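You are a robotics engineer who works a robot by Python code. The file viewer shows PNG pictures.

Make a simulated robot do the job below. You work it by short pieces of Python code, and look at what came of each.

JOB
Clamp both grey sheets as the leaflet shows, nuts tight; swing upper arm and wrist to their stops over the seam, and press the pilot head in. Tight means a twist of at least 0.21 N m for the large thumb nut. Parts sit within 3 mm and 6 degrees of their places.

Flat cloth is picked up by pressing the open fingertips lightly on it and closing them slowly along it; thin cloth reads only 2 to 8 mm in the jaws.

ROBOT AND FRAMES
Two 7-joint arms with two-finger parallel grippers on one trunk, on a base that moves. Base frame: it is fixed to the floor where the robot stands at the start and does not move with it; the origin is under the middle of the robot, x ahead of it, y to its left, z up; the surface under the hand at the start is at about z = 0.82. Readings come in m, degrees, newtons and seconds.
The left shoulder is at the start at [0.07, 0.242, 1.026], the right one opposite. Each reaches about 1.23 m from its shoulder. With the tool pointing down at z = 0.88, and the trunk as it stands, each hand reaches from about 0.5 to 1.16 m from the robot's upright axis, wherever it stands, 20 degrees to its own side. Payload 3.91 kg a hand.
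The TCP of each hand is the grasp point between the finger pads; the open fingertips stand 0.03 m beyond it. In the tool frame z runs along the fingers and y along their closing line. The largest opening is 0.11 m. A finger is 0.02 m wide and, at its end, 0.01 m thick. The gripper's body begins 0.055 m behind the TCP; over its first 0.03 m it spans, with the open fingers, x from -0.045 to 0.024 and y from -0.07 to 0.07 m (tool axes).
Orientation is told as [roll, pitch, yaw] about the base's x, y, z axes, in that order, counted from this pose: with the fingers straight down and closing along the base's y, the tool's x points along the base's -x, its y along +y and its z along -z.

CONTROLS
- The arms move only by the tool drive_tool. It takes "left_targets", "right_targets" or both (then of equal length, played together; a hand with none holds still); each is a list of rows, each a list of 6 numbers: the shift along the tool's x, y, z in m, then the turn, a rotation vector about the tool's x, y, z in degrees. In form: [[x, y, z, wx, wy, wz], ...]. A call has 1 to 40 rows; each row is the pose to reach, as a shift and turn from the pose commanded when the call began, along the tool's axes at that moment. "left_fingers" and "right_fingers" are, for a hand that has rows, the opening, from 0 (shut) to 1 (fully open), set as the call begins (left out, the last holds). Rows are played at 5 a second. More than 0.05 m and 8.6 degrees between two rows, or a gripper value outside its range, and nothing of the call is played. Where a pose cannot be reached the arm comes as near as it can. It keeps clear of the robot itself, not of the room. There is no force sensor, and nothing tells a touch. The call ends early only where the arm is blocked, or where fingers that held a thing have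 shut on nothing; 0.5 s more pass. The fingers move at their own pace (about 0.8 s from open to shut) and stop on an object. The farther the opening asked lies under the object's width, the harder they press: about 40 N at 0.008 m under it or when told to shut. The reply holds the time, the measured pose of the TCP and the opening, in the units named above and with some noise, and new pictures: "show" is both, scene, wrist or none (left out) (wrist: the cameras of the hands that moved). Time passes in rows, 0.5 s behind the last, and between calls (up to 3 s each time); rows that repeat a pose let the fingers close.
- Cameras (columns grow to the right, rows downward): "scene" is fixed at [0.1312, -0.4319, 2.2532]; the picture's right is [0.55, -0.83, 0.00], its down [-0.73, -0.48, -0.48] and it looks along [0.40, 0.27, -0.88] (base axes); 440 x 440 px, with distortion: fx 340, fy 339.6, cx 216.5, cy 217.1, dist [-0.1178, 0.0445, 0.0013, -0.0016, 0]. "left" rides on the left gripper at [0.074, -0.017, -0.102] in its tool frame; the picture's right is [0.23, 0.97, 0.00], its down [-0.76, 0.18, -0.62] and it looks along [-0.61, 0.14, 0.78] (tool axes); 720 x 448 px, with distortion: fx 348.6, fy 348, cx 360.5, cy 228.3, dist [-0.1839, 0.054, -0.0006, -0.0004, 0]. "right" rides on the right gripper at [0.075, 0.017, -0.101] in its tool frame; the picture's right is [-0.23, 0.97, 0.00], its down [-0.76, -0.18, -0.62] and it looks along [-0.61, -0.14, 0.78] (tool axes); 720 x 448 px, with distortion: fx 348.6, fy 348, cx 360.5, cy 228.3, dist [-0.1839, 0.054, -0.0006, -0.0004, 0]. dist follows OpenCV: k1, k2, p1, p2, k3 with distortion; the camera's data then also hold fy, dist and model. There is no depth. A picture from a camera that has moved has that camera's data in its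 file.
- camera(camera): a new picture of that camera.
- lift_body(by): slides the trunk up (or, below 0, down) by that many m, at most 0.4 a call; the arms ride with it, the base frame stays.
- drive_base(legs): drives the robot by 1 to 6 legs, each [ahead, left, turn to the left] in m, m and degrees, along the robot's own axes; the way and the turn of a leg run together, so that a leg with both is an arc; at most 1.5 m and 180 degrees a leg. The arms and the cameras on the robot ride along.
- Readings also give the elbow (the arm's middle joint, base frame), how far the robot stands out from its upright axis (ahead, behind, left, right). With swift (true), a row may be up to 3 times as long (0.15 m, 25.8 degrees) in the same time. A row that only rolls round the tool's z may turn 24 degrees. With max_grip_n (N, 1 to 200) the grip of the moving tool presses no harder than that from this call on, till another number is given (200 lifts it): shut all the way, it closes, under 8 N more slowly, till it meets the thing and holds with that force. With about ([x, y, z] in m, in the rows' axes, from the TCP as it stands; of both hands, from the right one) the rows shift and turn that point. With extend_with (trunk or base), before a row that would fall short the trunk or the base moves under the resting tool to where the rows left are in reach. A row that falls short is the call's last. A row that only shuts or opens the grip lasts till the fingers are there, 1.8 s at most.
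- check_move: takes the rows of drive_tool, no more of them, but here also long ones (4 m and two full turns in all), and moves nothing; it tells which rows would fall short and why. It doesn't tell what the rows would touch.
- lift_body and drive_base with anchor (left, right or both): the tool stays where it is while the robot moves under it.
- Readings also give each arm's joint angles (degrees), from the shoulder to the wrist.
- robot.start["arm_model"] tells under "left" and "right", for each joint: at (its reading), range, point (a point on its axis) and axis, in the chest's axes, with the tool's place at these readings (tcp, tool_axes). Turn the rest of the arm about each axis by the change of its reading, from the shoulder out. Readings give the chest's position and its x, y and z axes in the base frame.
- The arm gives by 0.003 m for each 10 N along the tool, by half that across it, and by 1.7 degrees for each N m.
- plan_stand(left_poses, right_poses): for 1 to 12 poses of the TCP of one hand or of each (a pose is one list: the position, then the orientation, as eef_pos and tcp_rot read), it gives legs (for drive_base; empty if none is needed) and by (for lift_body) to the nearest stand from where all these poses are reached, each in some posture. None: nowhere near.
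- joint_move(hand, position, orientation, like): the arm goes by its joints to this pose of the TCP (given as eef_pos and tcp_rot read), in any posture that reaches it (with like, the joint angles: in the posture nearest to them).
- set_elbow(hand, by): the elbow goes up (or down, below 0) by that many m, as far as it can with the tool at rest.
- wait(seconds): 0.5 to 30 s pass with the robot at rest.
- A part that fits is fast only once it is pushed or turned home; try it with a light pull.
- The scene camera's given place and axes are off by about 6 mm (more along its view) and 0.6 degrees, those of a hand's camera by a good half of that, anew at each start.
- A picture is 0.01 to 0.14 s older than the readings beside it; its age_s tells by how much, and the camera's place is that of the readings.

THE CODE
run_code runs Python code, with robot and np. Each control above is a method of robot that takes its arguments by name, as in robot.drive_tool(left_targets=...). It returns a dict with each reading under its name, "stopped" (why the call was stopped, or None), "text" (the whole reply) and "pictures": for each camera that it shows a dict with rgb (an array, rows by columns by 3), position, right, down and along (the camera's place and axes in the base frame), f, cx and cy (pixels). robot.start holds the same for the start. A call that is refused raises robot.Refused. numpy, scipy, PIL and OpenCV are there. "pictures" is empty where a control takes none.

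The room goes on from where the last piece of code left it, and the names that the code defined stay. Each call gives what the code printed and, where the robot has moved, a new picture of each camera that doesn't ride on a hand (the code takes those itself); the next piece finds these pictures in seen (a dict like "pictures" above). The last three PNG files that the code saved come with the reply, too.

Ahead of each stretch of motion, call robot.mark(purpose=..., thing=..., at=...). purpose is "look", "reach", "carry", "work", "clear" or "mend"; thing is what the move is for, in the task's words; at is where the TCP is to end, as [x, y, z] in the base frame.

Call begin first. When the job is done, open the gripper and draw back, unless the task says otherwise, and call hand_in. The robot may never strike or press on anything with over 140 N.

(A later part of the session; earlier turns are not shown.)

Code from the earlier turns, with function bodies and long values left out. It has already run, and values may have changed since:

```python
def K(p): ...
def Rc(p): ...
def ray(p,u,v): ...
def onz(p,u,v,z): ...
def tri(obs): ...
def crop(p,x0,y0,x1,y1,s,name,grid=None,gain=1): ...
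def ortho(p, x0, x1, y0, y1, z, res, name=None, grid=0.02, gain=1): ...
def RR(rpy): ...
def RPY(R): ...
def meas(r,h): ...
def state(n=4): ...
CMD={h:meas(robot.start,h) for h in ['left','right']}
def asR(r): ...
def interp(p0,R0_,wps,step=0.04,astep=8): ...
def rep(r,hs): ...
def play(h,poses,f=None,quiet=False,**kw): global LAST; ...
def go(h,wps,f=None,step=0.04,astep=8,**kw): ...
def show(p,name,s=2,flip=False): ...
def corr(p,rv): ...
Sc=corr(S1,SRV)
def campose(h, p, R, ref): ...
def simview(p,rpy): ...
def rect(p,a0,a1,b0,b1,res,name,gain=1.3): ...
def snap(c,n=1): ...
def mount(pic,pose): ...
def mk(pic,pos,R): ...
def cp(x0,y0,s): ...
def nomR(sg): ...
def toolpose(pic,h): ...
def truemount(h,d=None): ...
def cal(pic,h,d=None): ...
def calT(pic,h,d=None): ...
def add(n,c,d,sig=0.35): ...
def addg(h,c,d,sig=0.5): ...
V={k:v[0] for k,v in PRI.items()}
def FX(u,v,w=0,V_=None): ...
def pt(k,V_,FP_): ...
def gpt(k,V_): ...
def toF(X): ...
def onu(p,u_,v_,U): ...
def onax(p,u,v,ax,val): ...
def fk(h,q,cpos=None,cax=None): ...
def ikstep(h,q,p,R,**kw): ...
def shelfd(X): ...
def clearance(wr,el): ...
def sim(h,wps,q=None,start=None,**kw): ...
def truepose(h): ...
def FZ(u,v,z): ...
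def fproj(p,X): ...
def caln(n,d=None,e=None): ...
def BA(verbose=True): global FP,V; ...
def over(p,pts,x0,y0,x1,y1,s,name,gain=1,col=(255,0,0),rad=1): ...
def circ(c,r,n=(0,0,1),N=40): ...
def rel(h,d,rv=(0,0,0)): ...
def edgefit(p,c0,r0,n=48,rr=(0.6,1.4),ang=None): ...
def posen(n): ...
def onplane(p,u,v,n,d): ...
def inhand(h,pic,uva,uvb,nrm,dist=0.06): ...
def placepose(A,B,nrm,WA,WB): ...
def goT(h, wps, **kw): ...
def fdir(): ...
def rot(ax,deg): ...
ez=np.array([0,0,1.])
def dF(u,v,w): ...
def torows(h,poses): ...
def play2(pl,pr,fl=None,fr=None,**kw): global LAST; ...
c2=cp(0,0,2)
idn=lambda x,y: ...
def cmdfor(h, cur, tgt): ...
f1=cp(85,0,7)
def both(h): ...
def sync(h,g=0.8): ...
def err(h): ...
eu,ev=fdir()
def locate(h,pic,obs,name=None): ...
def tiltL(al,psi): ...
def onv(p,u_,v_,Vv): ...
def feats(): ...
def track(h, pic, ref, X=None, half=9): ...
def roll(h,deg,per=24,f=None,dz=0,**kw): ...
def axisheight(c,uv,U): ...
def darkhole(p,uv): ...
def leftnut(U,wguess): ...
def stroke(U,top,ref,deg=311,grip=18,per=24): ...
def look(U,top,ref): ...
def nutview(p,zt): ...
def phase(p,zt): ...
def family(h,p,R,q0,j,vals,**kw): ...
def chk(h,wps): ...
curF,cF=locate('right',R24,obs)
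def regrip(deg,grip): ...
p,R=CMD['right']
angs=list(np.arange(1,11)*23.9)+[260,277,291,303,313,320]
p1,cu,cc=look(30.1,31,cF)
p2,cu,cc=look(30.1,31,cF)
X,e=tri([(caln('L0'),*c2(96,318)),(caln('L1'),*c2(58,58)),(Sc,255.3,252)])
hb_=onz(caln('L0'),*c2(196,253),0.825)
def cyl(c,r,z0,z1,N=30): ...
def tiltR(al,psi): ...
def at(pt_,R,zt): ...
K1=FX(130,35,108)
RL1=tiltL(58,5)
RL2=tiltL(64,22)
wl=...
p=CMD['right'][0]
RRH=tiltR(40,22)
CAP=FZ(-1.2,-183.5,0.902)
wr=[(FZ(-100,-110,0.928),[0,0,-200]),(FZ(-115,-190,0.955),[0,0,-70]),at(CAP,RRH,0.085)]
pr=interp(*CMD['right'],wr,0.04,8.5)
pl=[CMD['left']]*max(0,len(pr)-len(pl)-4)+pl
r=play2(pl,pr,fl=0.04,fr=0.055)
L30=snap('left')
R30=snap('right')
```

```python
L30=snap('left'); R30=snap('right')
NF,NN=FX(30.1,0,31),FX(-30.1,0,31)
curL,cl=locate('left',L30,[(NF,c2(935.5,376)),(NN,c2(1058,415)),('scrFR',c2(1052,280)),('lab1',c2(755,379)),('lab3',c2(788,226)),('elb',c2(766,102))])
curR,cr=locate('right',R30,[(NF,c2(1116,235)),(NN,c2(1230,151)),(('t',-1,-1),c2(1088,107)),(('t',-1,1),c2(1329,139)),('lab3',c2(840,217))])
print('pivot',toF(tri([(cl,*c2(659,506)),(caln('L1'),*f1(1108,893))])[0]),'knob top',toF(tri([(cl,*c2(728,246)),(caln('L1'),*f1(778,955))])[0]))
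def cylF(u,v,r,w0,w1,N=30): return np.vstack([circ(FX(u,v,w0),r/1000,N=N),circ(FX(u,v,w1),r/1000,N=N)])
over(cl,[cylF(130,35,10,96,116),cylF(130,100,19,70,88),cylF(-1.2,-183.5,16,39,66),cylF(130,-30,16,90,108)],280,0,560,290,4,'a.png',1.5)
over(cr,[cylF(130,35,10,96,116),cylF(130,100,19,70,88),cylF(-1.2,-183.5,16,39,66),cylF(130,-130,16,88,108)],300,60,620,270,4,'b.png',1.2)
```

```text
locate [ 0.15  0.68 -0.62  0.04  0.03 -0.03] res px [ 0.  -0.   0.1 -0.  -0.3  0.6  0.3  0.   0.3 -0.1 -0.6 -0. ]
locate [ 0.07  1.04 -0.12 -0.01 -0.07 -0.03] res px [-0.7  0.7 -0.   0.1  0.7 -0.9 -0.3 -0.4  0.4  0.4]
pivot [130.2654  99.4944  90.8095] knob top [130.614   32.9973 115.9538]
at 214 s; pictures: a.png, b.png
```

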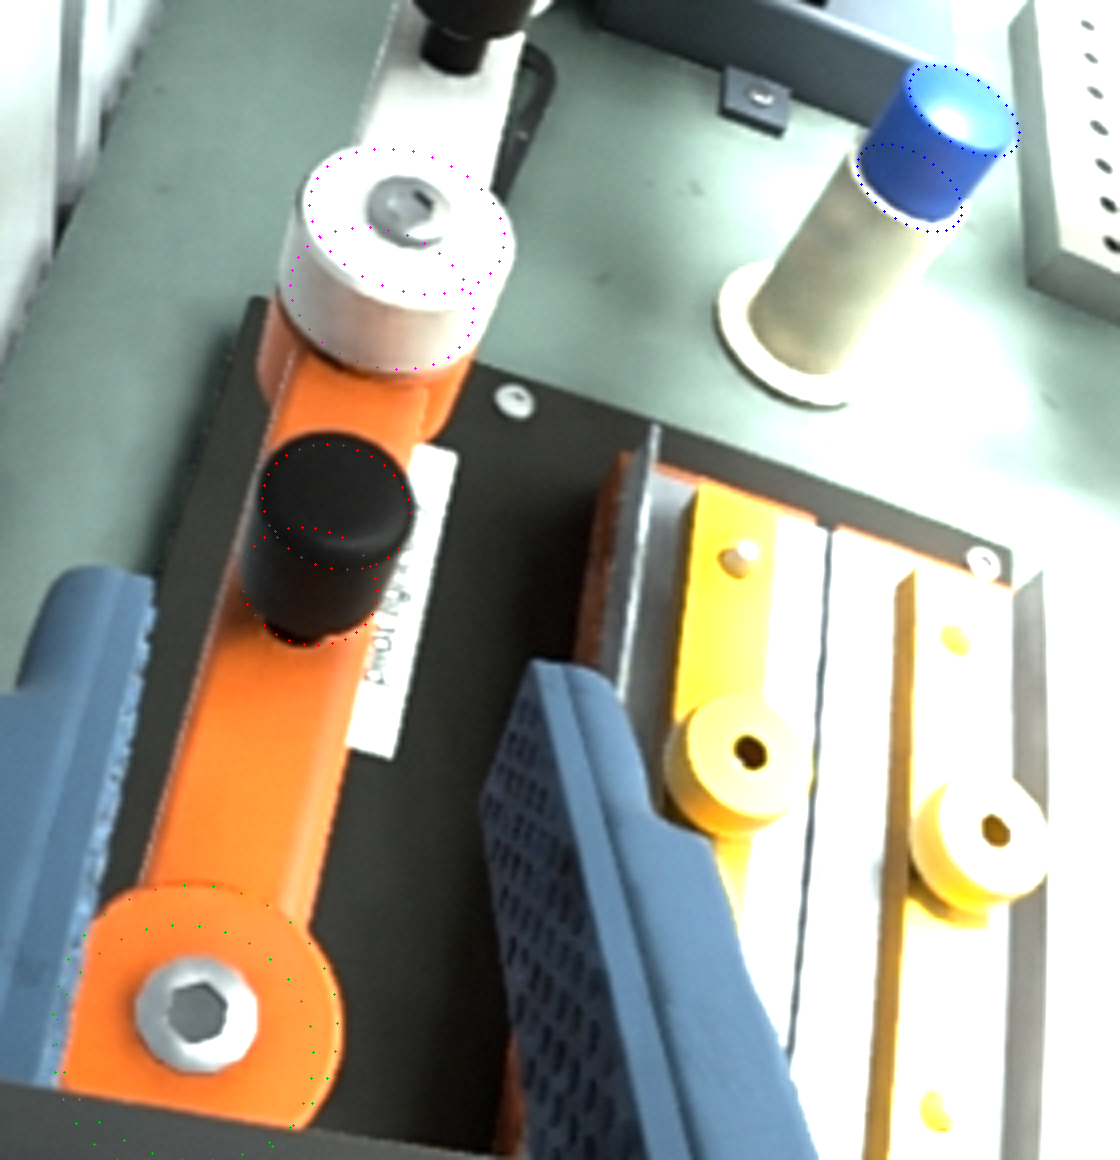

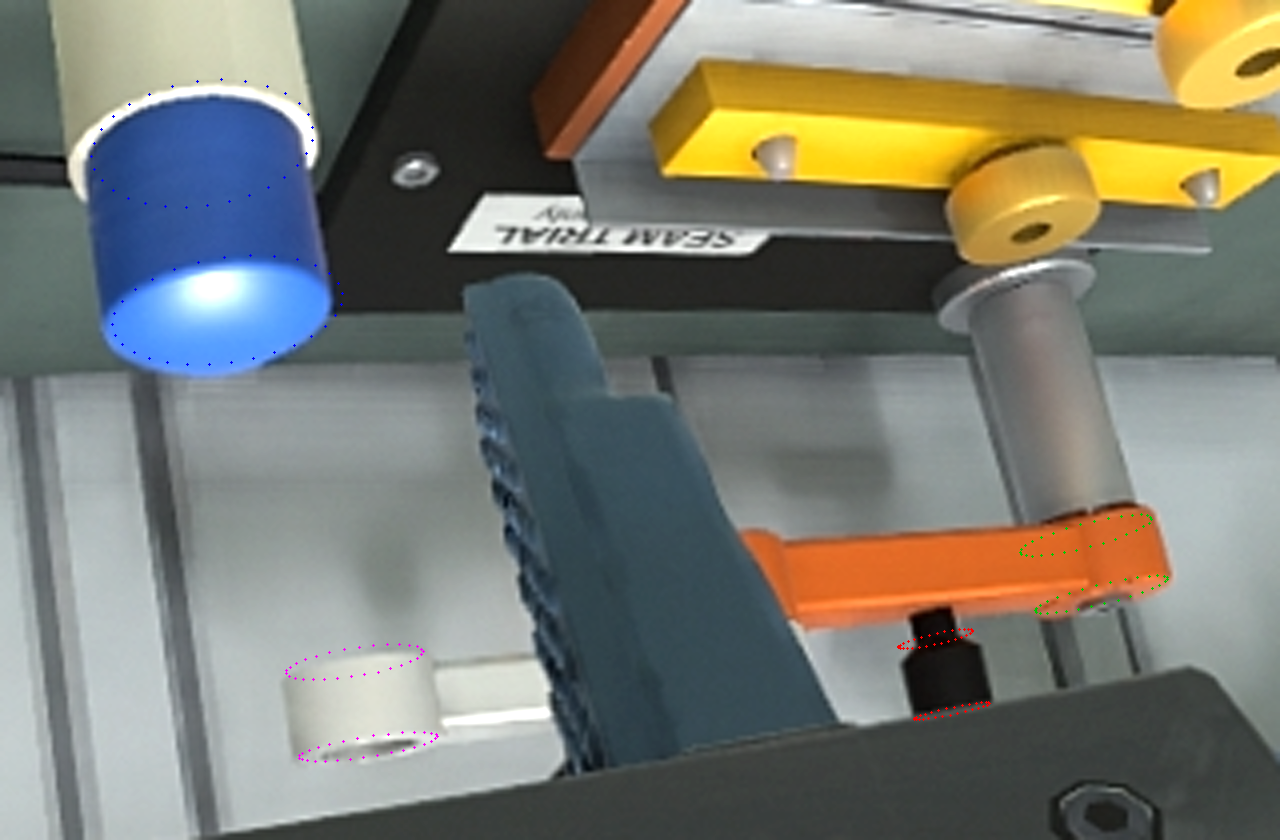

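```python
def off(h,cur):
    return CMD[h][0]-cur[0], cur[1].T@CMD[h][1]
dp,dR=off('left',curL)
def K1pose(phi,zt=0.014):
    R=tiltL(58,12-24*min(phi,90)/90); p,R=at(FX(130.2-65*np.sin(np.radians(phi)),99.7-65*np.cos(np.radians(phi)),109),R,zt); return p+dp,R@dR
robot.mark(purpose='reach',thing='upper arm',at=K1pose(0)[0].tolist())
r=go('left',[K1pose(0,0.035)+(0.014,),K1pose(0)+(0.008,)]); err('left')
r=go('left',[CMD['left']],f=0,max_grip_n=28); err('left')
L31=snap('left'); show(L31,'c.png')
assert 0.017<r['left_width']<0.024
robot.mark(purpose='work',thing='upper arm',at=K1pose(90)[0].tolist())
r=play('left',[K1pose(a) for a in [3,8,14,20,26,32,38,44,50,56,62,68,74,79,83,86.5,89,91,93]]); err('left')
L32=snap('left'); show(L32,'a.png'); R32=snap('right'); show(R32,'b.png')
```

```text
left t 215.1 pos [ 0.7879 -0.0134  0.9646] rot [-0.2, 57.6, 106.9] w 0.0398 err mm [ 0.9 -0.3  1. ] deg [ 0.2  0.  -0.5] 
   q [115.7, 40.3, -104.1, 104.9, -53.1, 31.9, -21.3] elbow [0.4635, 0.5654, 1.0783] chest [0.0069, -0.0016, 0.8958]
err left [ 0.26 -0.07  1.35] [ 0.25  0.07 -0.5 ] F [127.7  46.4 117.1] z 0.965
left t 216.6 pos [ 0.7875 -0.0132  0.9645] rot [-0.2, 57.7, 107.3] w 0.0215 err mm [ 0.5 -0.1  0.9] deg [ 0.1 -0.  -0.1] 
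   q [116.1, 40.3, -104.5, 105.1, -53.5, 31.4, -20.6] elbow [0.4636, 0.5632, 1.0783] chest [0.0069, -0.0013, 0.8958]
err left [-0.26 -0.55  0.78] [ 0.16  0.05 -0.05] F [127.2  46.  116.5] z 0.9644
left t 220.7 pos [0.7223 0.0451 0.9636] rot [-0.5, 58.0, 82.5] w 0.0215 err mm [ 1.4 -4.3 -0. ] deg [-0.2 -0.2 -0.7] 
   q [104.5, 47.3, -89.5, 106.0, -38.0, 53.2, -48.8] elbow [0.4505, 0.6149, 0.9944] chest [0.0066, -0.0014, 0.8967]
err left [ 0.03 -3.88  0.26] [-0.17 -0.11 -0.58] F [ 67.2 111.  116. ] z 0.9639
at 221 s; pictures: scene, c.png, a.png, b.png
```

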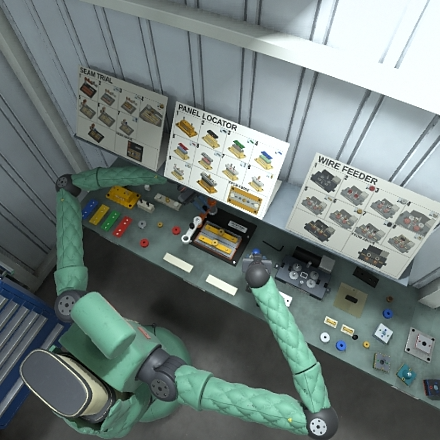

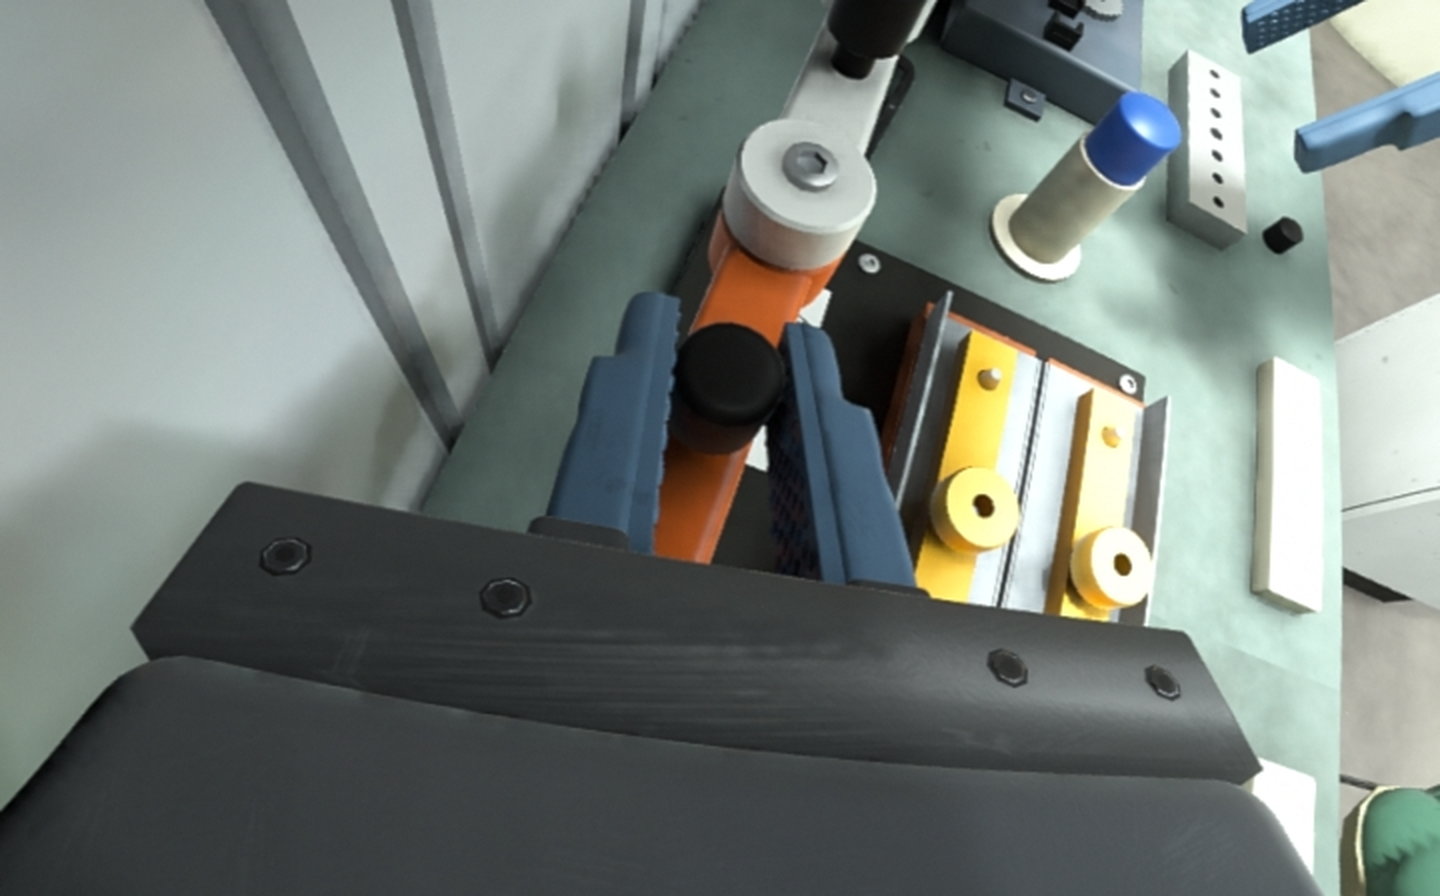

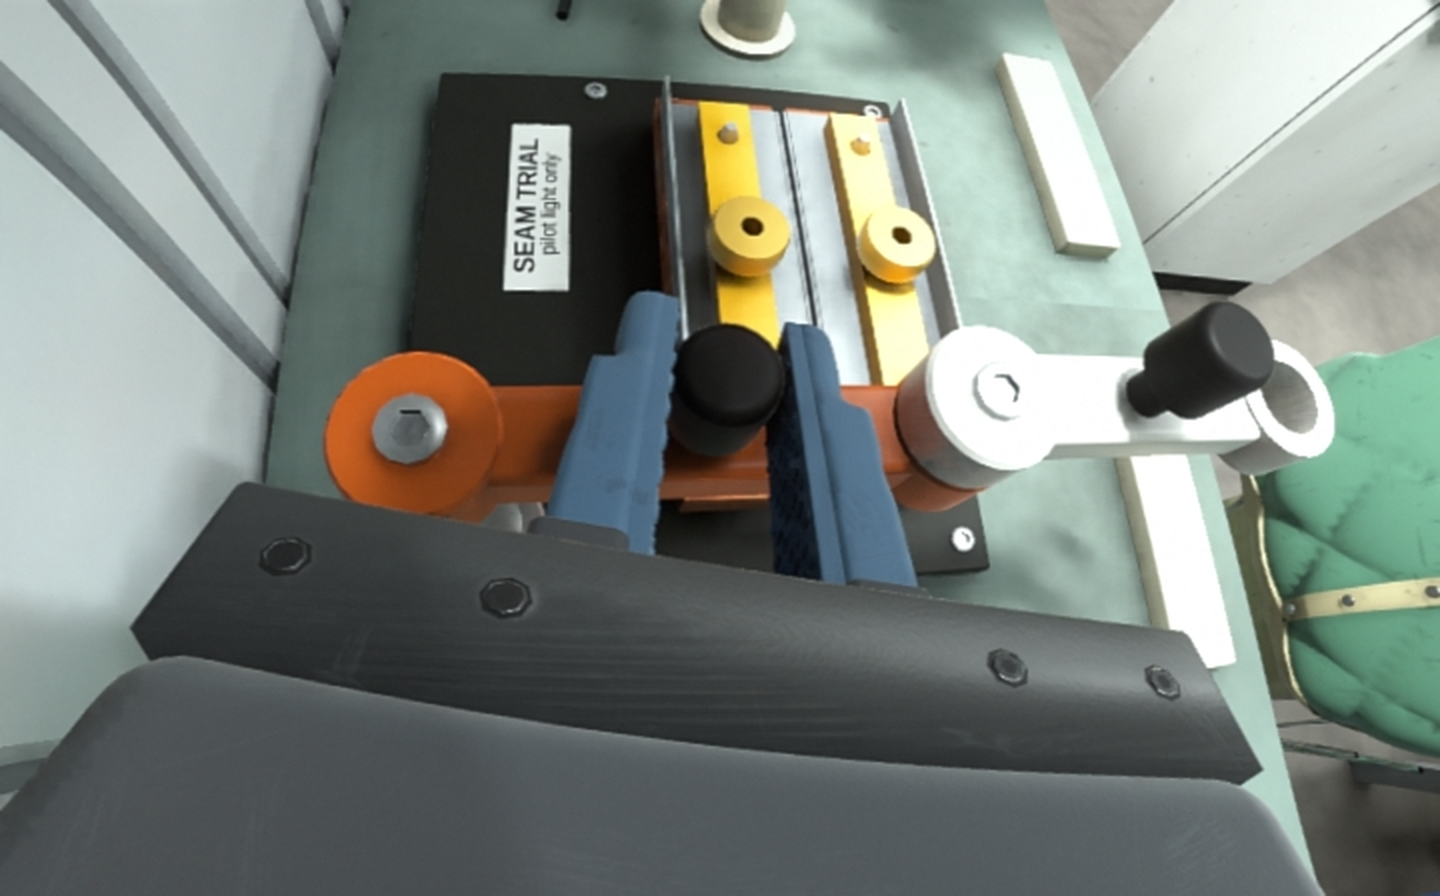

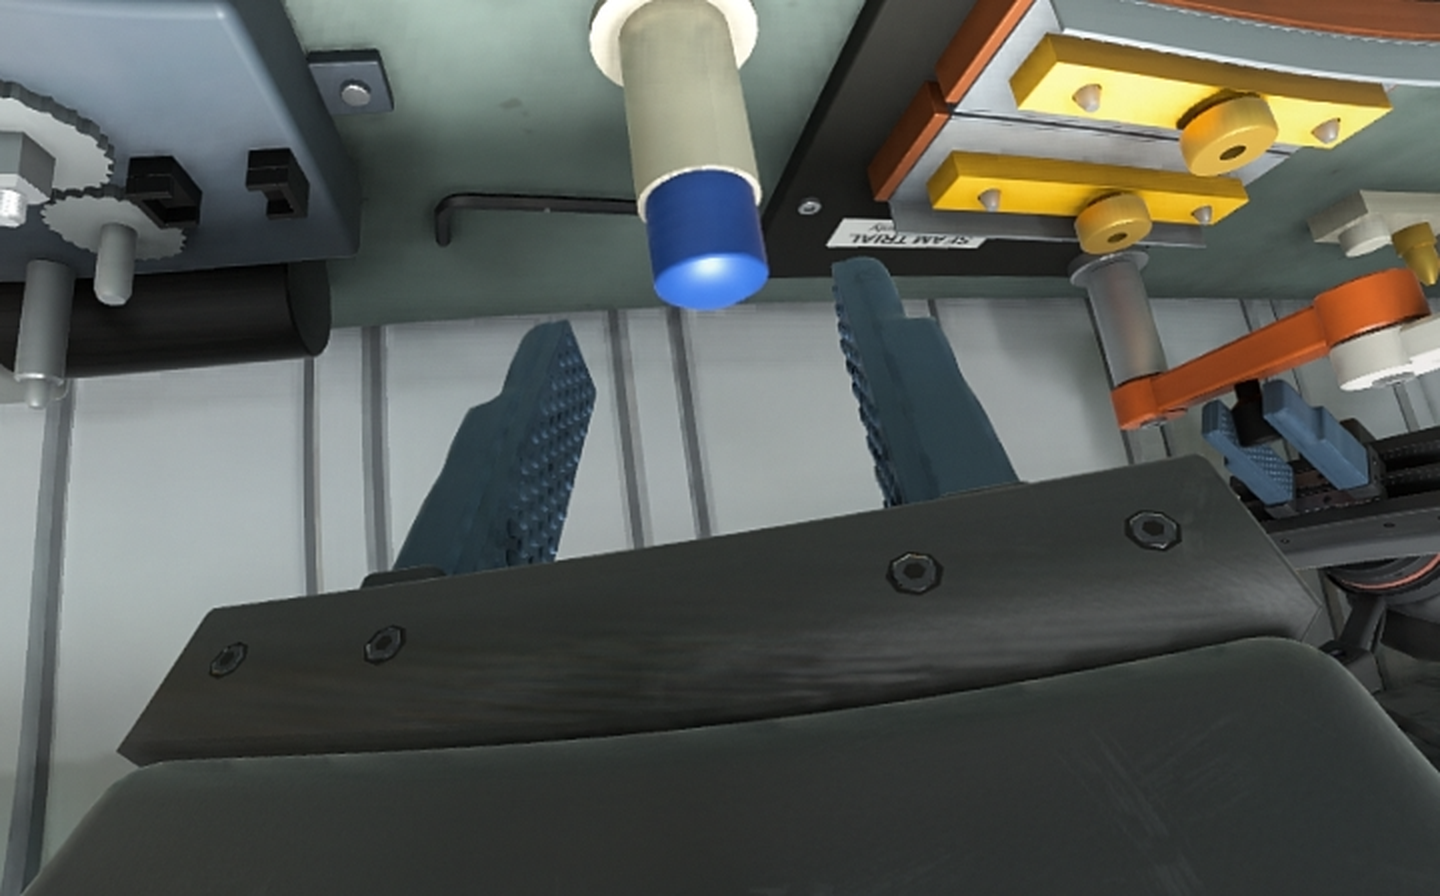

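```python
L32=snap('left')
curL2,cl=locate('left',L32,[(NF,c2(752,226)),(NN,c2(902,235)),('lab1',c2(570,291)),('lab2',c2(503,291)),('lab3',c2(571,125))])
print('elbow hub',toF(onz(cl,*c2(1004,387),FX(0,0,110.8)[2])),'pivot',toF(onz(cl,*c2(407,428),FX(0,0,90.8)[2])),'knob2',toF(onz(cl,*c2(1238,346),FX(0,0,137)[2])))
robot.mark(purpose='clear',thing='upper arm',at=(CMD['left'][0]+dF(0,38,3)).tolist())
r=go('left',[K1pose(90.5)],f=0.04)
def K2pose(phi,zt=0.014):
    R=tiltL(64,5+35*min(phi,90)/90); p,R=at(FX(0.2-45*np.cos(np.radians(phi)),99.7-45*np.sin(np.radians(phi)),129),R,zt); return p+dp,R@dR
robot.mark(purpose='reach',thing='wrist',at=K2pose(0)[0].tolist())
p2,R2=K2pose(0)
r=go('left',[(CMD['left'][0]+dF(3,38,3),None,0.013),(p2+dF(70,50,-8),tiltL(62,-5)@dR,0.022),(p2+dF(-3,40,1),R2,0.025),(p2,R2,0.011)]); err('left')
L33=snap('left'); show(L33,'a.png')
```

```text
locate [ 0.33  0.17  0.8  -0.04 -0.05  0.01] res px [ 0.3  0.1  0.   0.1 -0.6  0.   0.4 -0.  -0.5 -0.4]
elbow hub [  0.2567  99.9994 110.8   ] pivot [131.2216  99.8548  90.8   ] knob2 [-45.3375 100.9545 137.    ]
left t 221.7 pos [0.7227 0.0453 0.9634] rot [0.3, 57.5, 83.3] w 0.0405 err mm [ 1.6 -1.3 -0.2] deg [ 0.3  0.2 -0.5] 
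   q [104.6, 47.0, -89.7, 105.7, -38.1, 53.6, -48.4] elbow [0.4534, 0.6166, 1.0007] chest [0.007, -0.0014, 0.8959]
left t 224.8 pos [0.608  0.0364 0.9836] rot [-0.1, 63.8, 100.3] w 0.0405 err mm [0.  0.1 1.3] deg [ 0.   0.  -0.2] 
   q [117.2, 55.0, -99.1, 126.9, -53.5, 28.8, -18.4] elbow [0.3749, 0.667, 1.0473] chest [0.0047, -0.0006, 0.8965]
err left [-0.24 -0.49  1.19] [-0.03  0.07 -0.24] F [-46.4 112.  135.7] z 0.9835
at 225 s; pictures: scene, a.png
```

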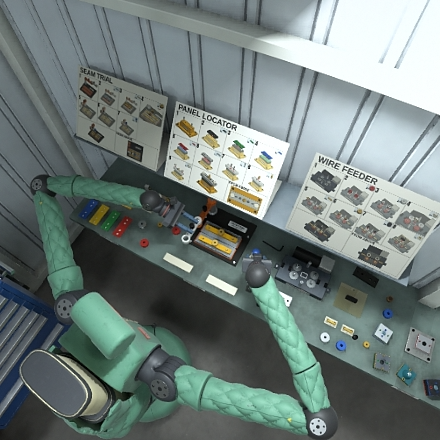

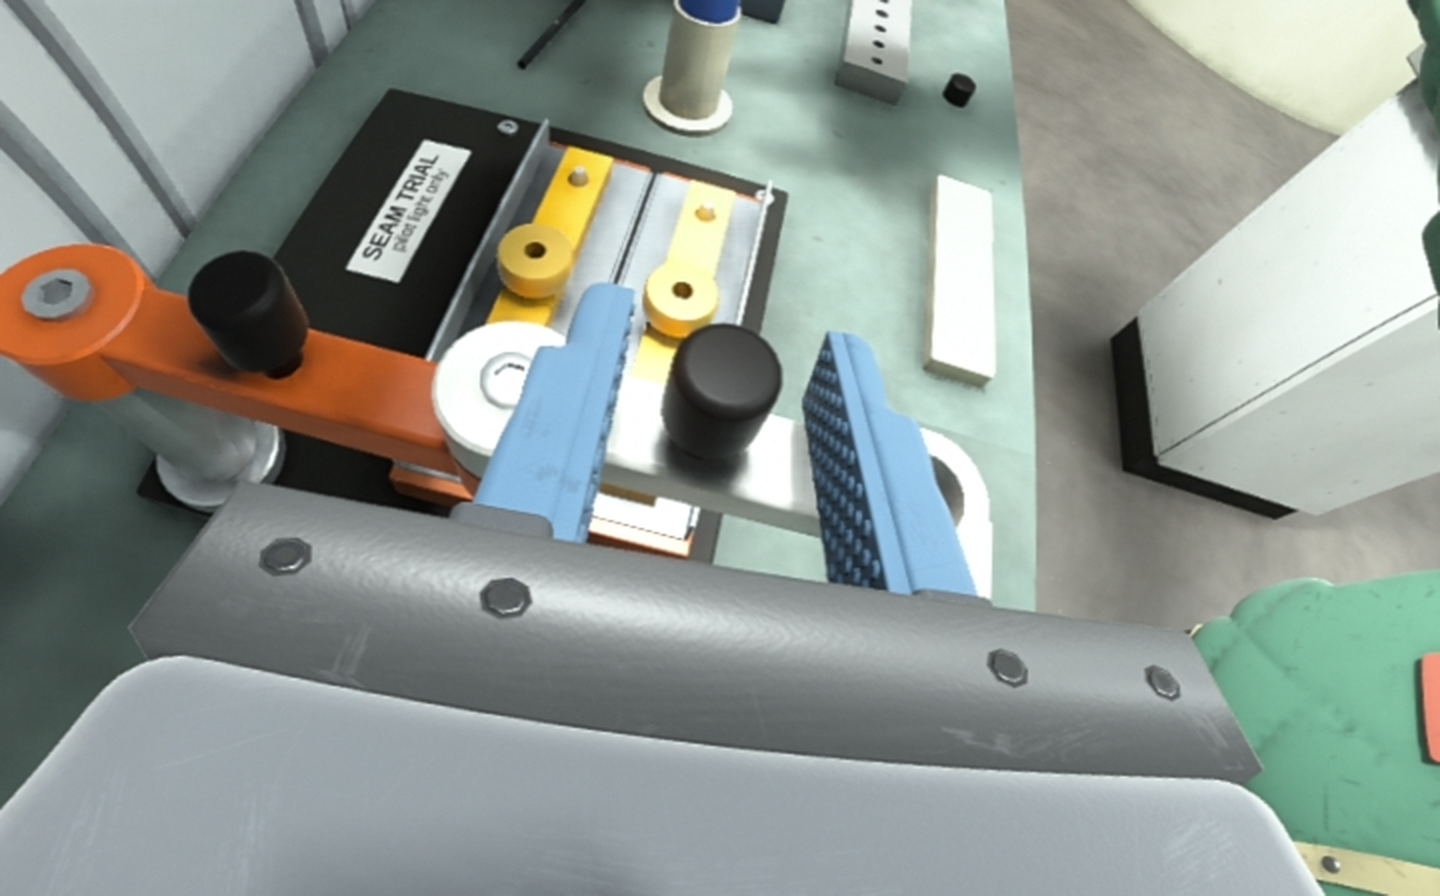

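```python
r=go('left',[CMD['left']],f=0,max_grip_n=28); assert 0.017<r['left_width']<0.024
def K2b(a):
    p,R=K2pose(a); return p+dF(0,1.0+1.2*min(a,90)/90,0),R
robot.mark(purpose='work',thing='wrist',at=K2pose(90)[0].tolist())
r=play('left',[K2b(a) for a in [4,10,17,24,31,38,45,52,59,66,73,79,84,88,91,94]]); err('left')
L34=snap('left'); show(L34,'a.png'); R34=snap('right'); show(R34,'b.png')
```

```text
left t 226.3 pos [0.6086 0.0356 0.9839] rot [0.2, 63.6, 100.6] w 0.0213 err mm [ 0.6 -0.7  1.6] deg [ 0.2  0.2 -0.2] 
   q [117.4, 54.9, -99.2, 126.9, -53.7, 28.9, -18.1] elbow [0.3739, 0.6648, 1.0499] chest [0.005, -0.0005, 0.8965]
left t 230.0 pos [ 0.6523 -0.0122  0.9833] rot [0.5, 64.1, 135.5] w 0.0213 err mm [-0.9 -7.   1. ] deg [-0.4 -0.  -0.5] 
   q [130.1, 43.5, -111.3, 130.6, -124.9, 35.0, 73.1] elbow [0.3982, 0.5926, 1.156] chest [0.0054, -0.0036, 0.8964]
err left [-1.44 -6.53  1.2 ] [-0.42  0.02 -0.49] F [ -7.1  60.5 135.7] z 0.9835
at 230 s; pictures: scene, a.png, b.png
```

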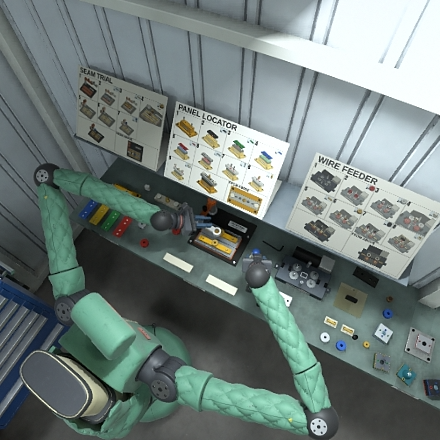

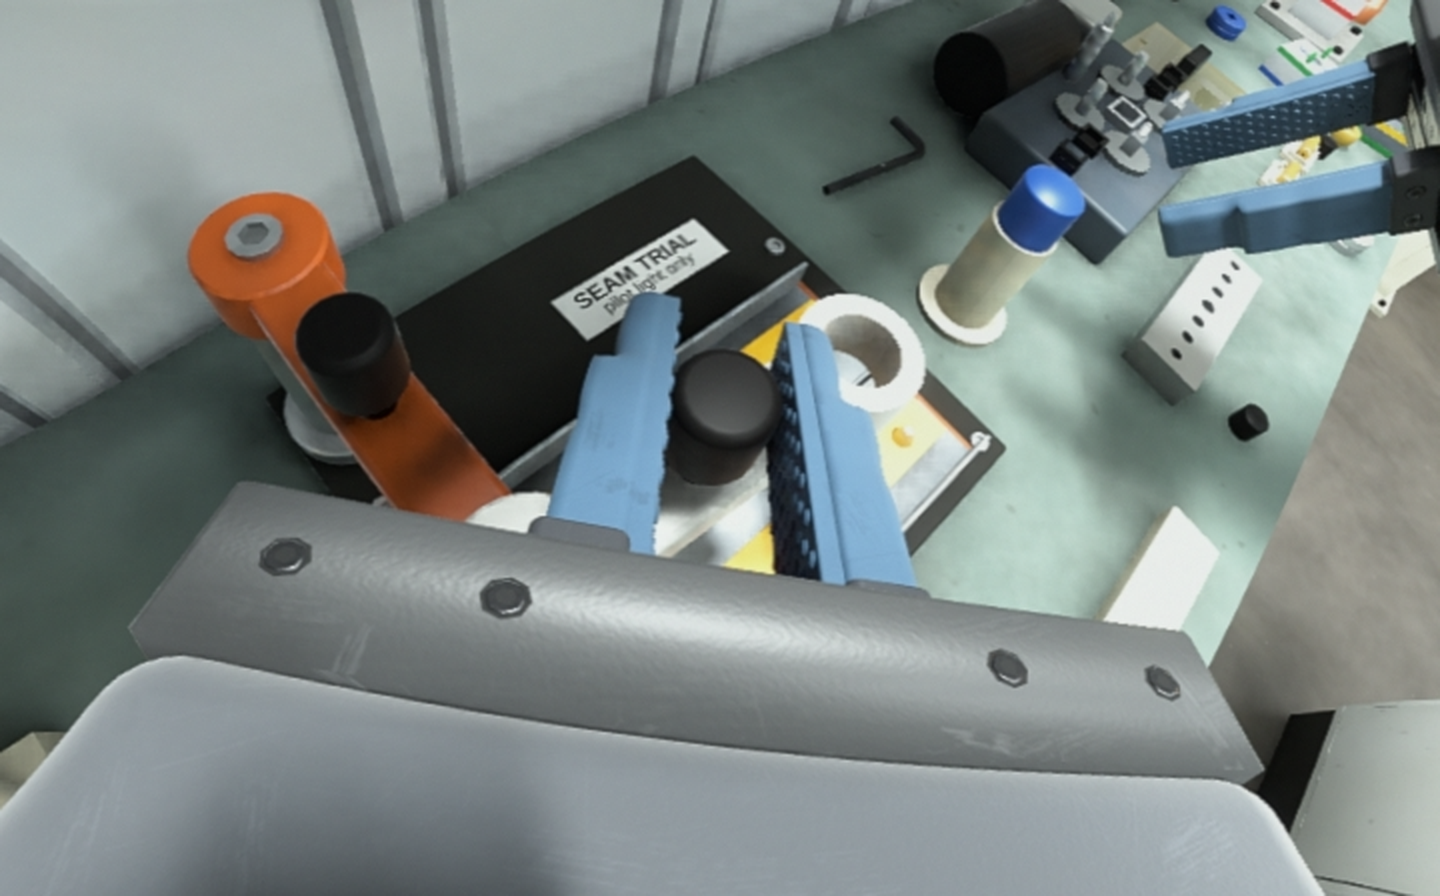

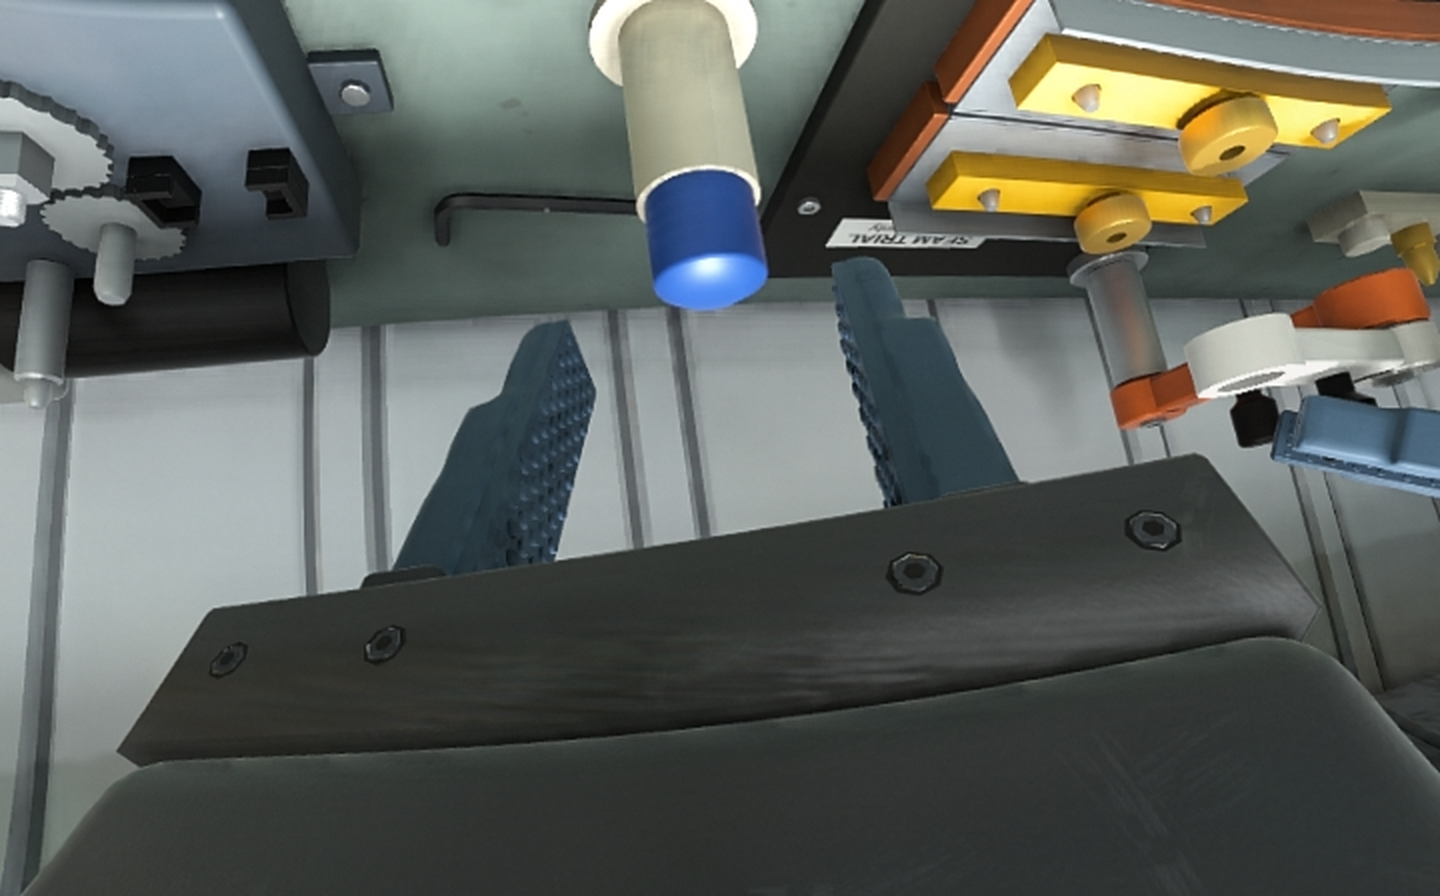

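```python
L34=snap('left')
curL2,cl=locate('left',L34,[('lab2',c2(551,301)),('lab1',c2(586,340)),('lab3',c2(730,251)),('scrFR',c2(981,440)),(FX(130.3,99.7,90.8),c2(252,232))])
over(cl,[np.vstack([circ(FX(0,0,108),0.0105),circ(FX(0,0,108),0.016)]),circ(FX(65,100,117),0.0105),circ(FX(0,55,137),0.0105)],130,130,480,260,4,'a.png')
curR,cr=locate('right',R34,[(NF,c2(1117.5,236)),(NN,c2(1232,152)),(('t',-1,-1),c2(1090,109)),(('t',-1,1),c2(1330,140)),('lab3',c2(842,219))])
over(cr,[cylF(0,0,16,88,108),cylF(0,100,19,70,88)],570,110,720,230,7,'b.png')
```

```text
locate [-0.26 -0.9  -1.71 -0.06 -0.03  0.03] res px [-0.6 -0.1  0.3 -0.2 -0.1 -1.   0.   0.2  0.2  0.3]
locate [ 0.19  0.24 -0.12 -0.   -0.04 -0.02] res px [-0.6  0.8 -0.3  0.3  0.5 -0.9 -0.  -0.5  0.3  0.2]
at 230 s; pictures: a.png, b.png
```

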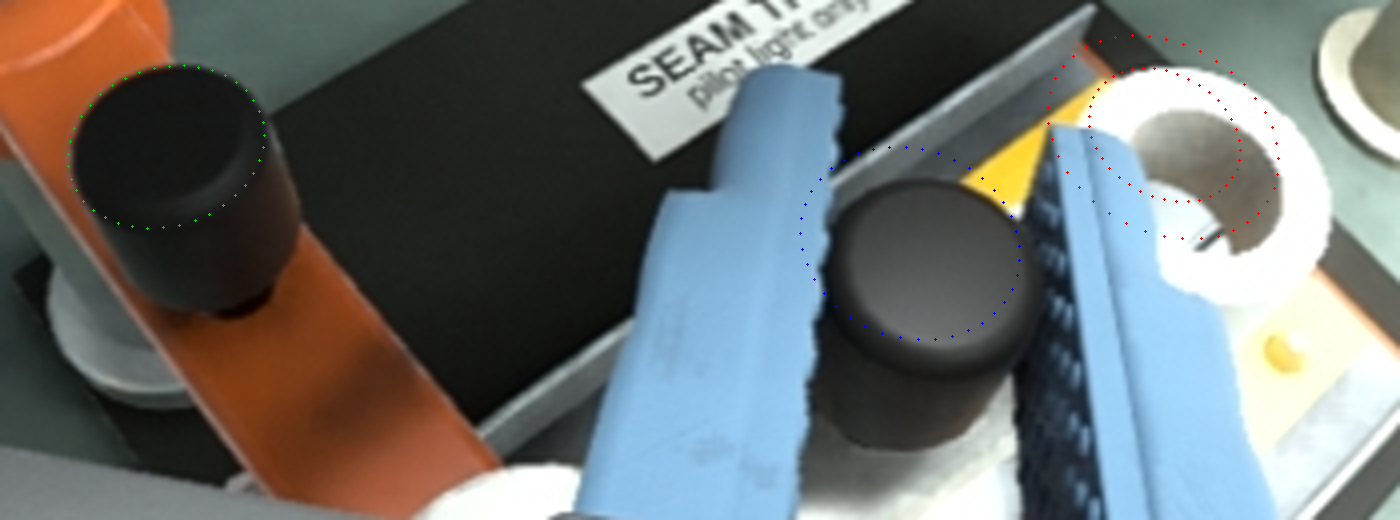

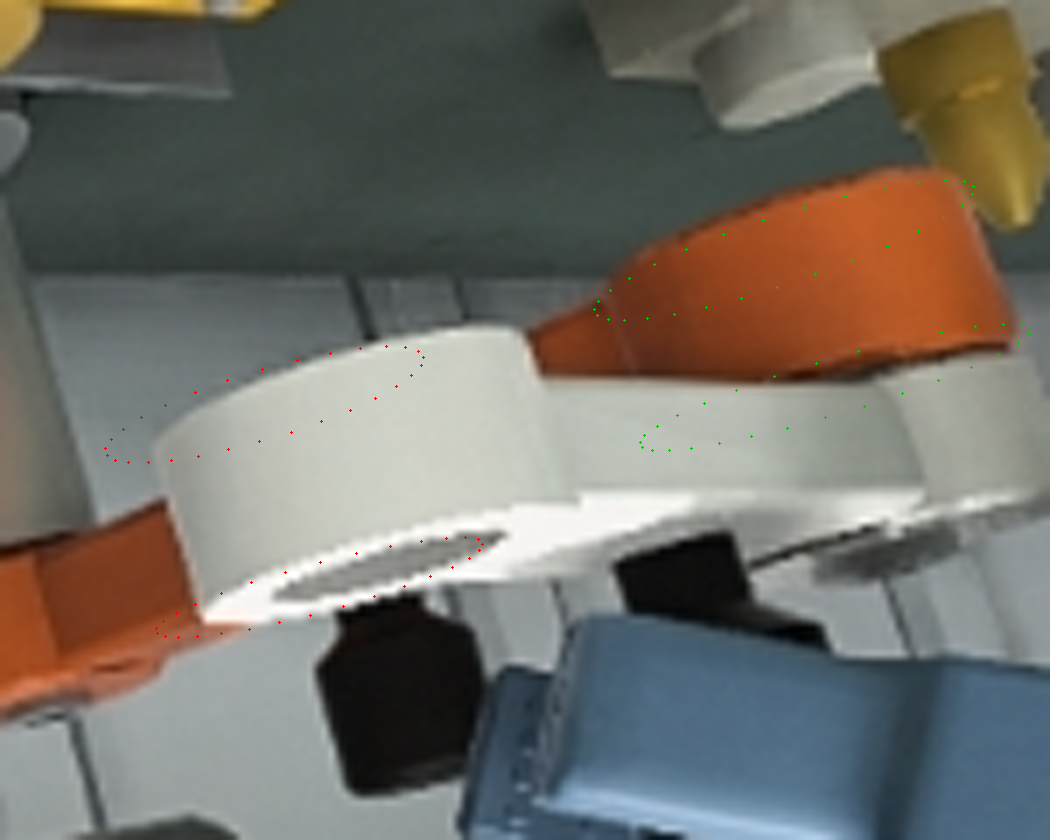

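```python
r=go('left',[(CMD['left'][0]+dF(6.5,-3.5,0),None,0.002)]); err('left')
L35=snap('left'); show(L35,'a.png')
```

```text
left t 231.2 pos [ 0.6556 -0.0113  0.9848] rot [0.3, 63.8, 135.3] w 0.0213 err mm [-4.4 -3.2  2.5] deg [-0.1  0.1 -0.6] 
   q [130.6, 43.0, -112.1, 130.0, -124.5, 34.3, 72.8] elbow [0.3978, 0.5855, 1.1577] chest [0.0037, -0.0024, 0.8957]
err left [-5.56 -3.58  1.54] [-0.16  0.18 -0.52] F [ -4.4  60.3 136. ] z 0.9839
at 231 s; pictures: scene, a.png
```

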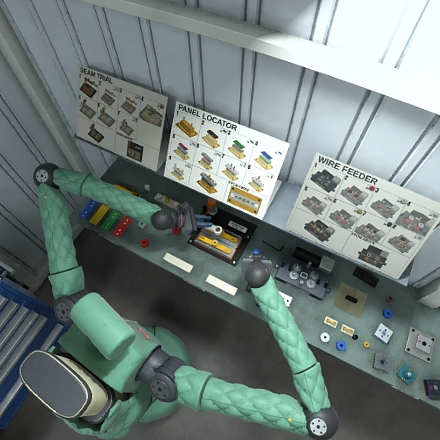

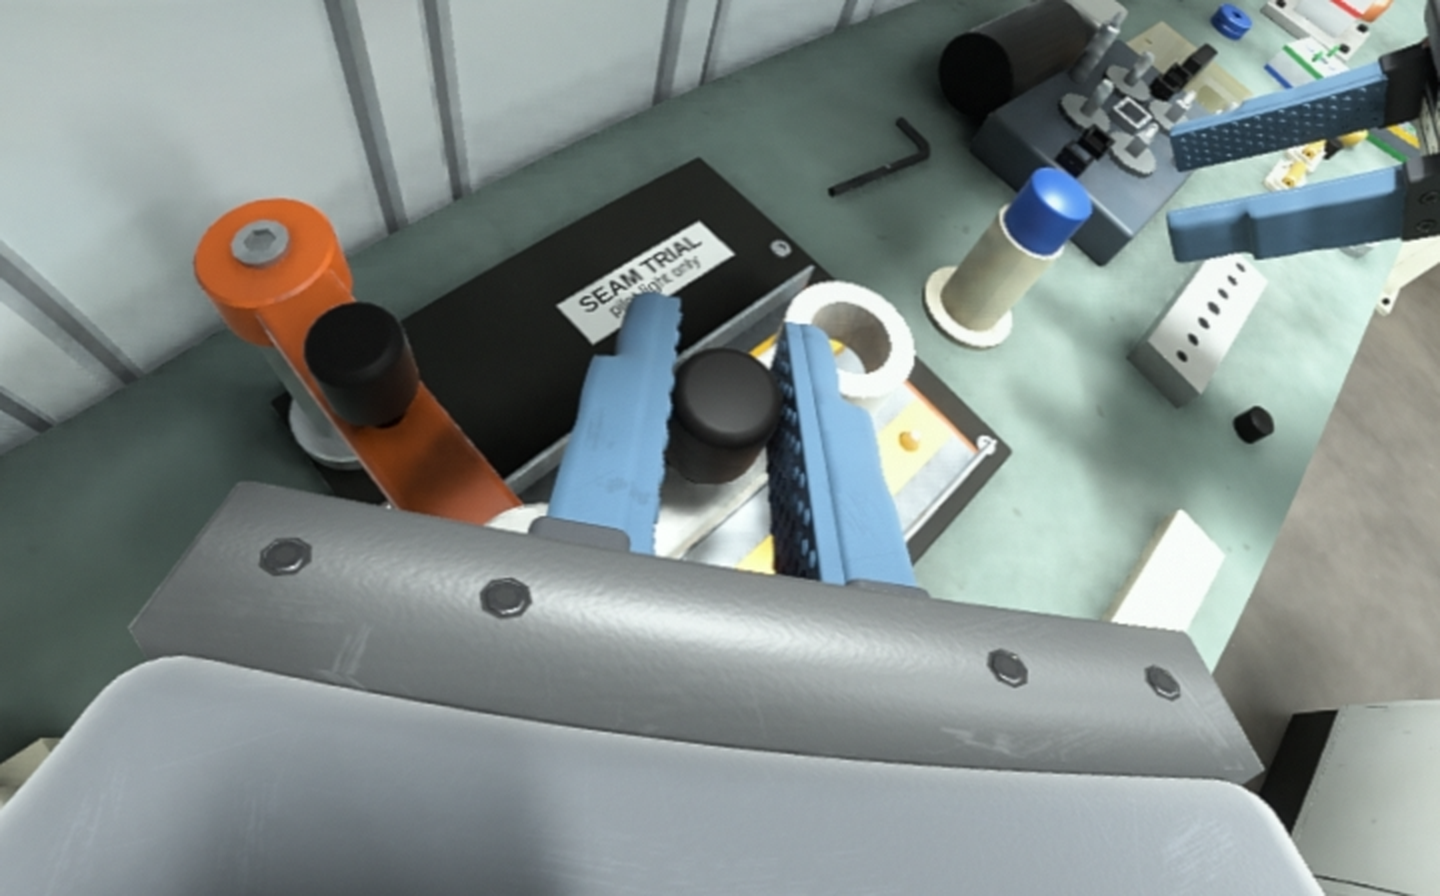

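```python
L35=snap('left')
curL2,cl=locate('left',L35,[('lab2',c2(556.5,305)),('lab1',c2(592,344)),('lab3',c2(736,253.5)),('scrFR',c2(987,444)),(FX(130.3,99.7,90.8),c2(258,239))])
over(cl,[np.vstack([circ(FX(0,0,108),0.0105),circ(FX(0,0,108),0.0165)]),circ(FX(65,100,117),0.0105),circ(FX(0,55,137),0.0105)],130,130,480,260,4,'a.png')
R35=snap('right'); cr['rgb']=R35['rgb']
over(cr,[cylF(0,0,17,88,108),cylF(0,100,19,70,88),np.array([NF,NN])],540,60,720,230,6,'b.png')
```

```text
locate [ 0.58 -0.72 -1.89 -0.08 -0.07  0.07] res px [-0.6 -0.2  0.2 -0.2 -0.3 -0.8  0.1  0.2  0.3  0.5]
at 231 s; pictures: a.png, b.png
```

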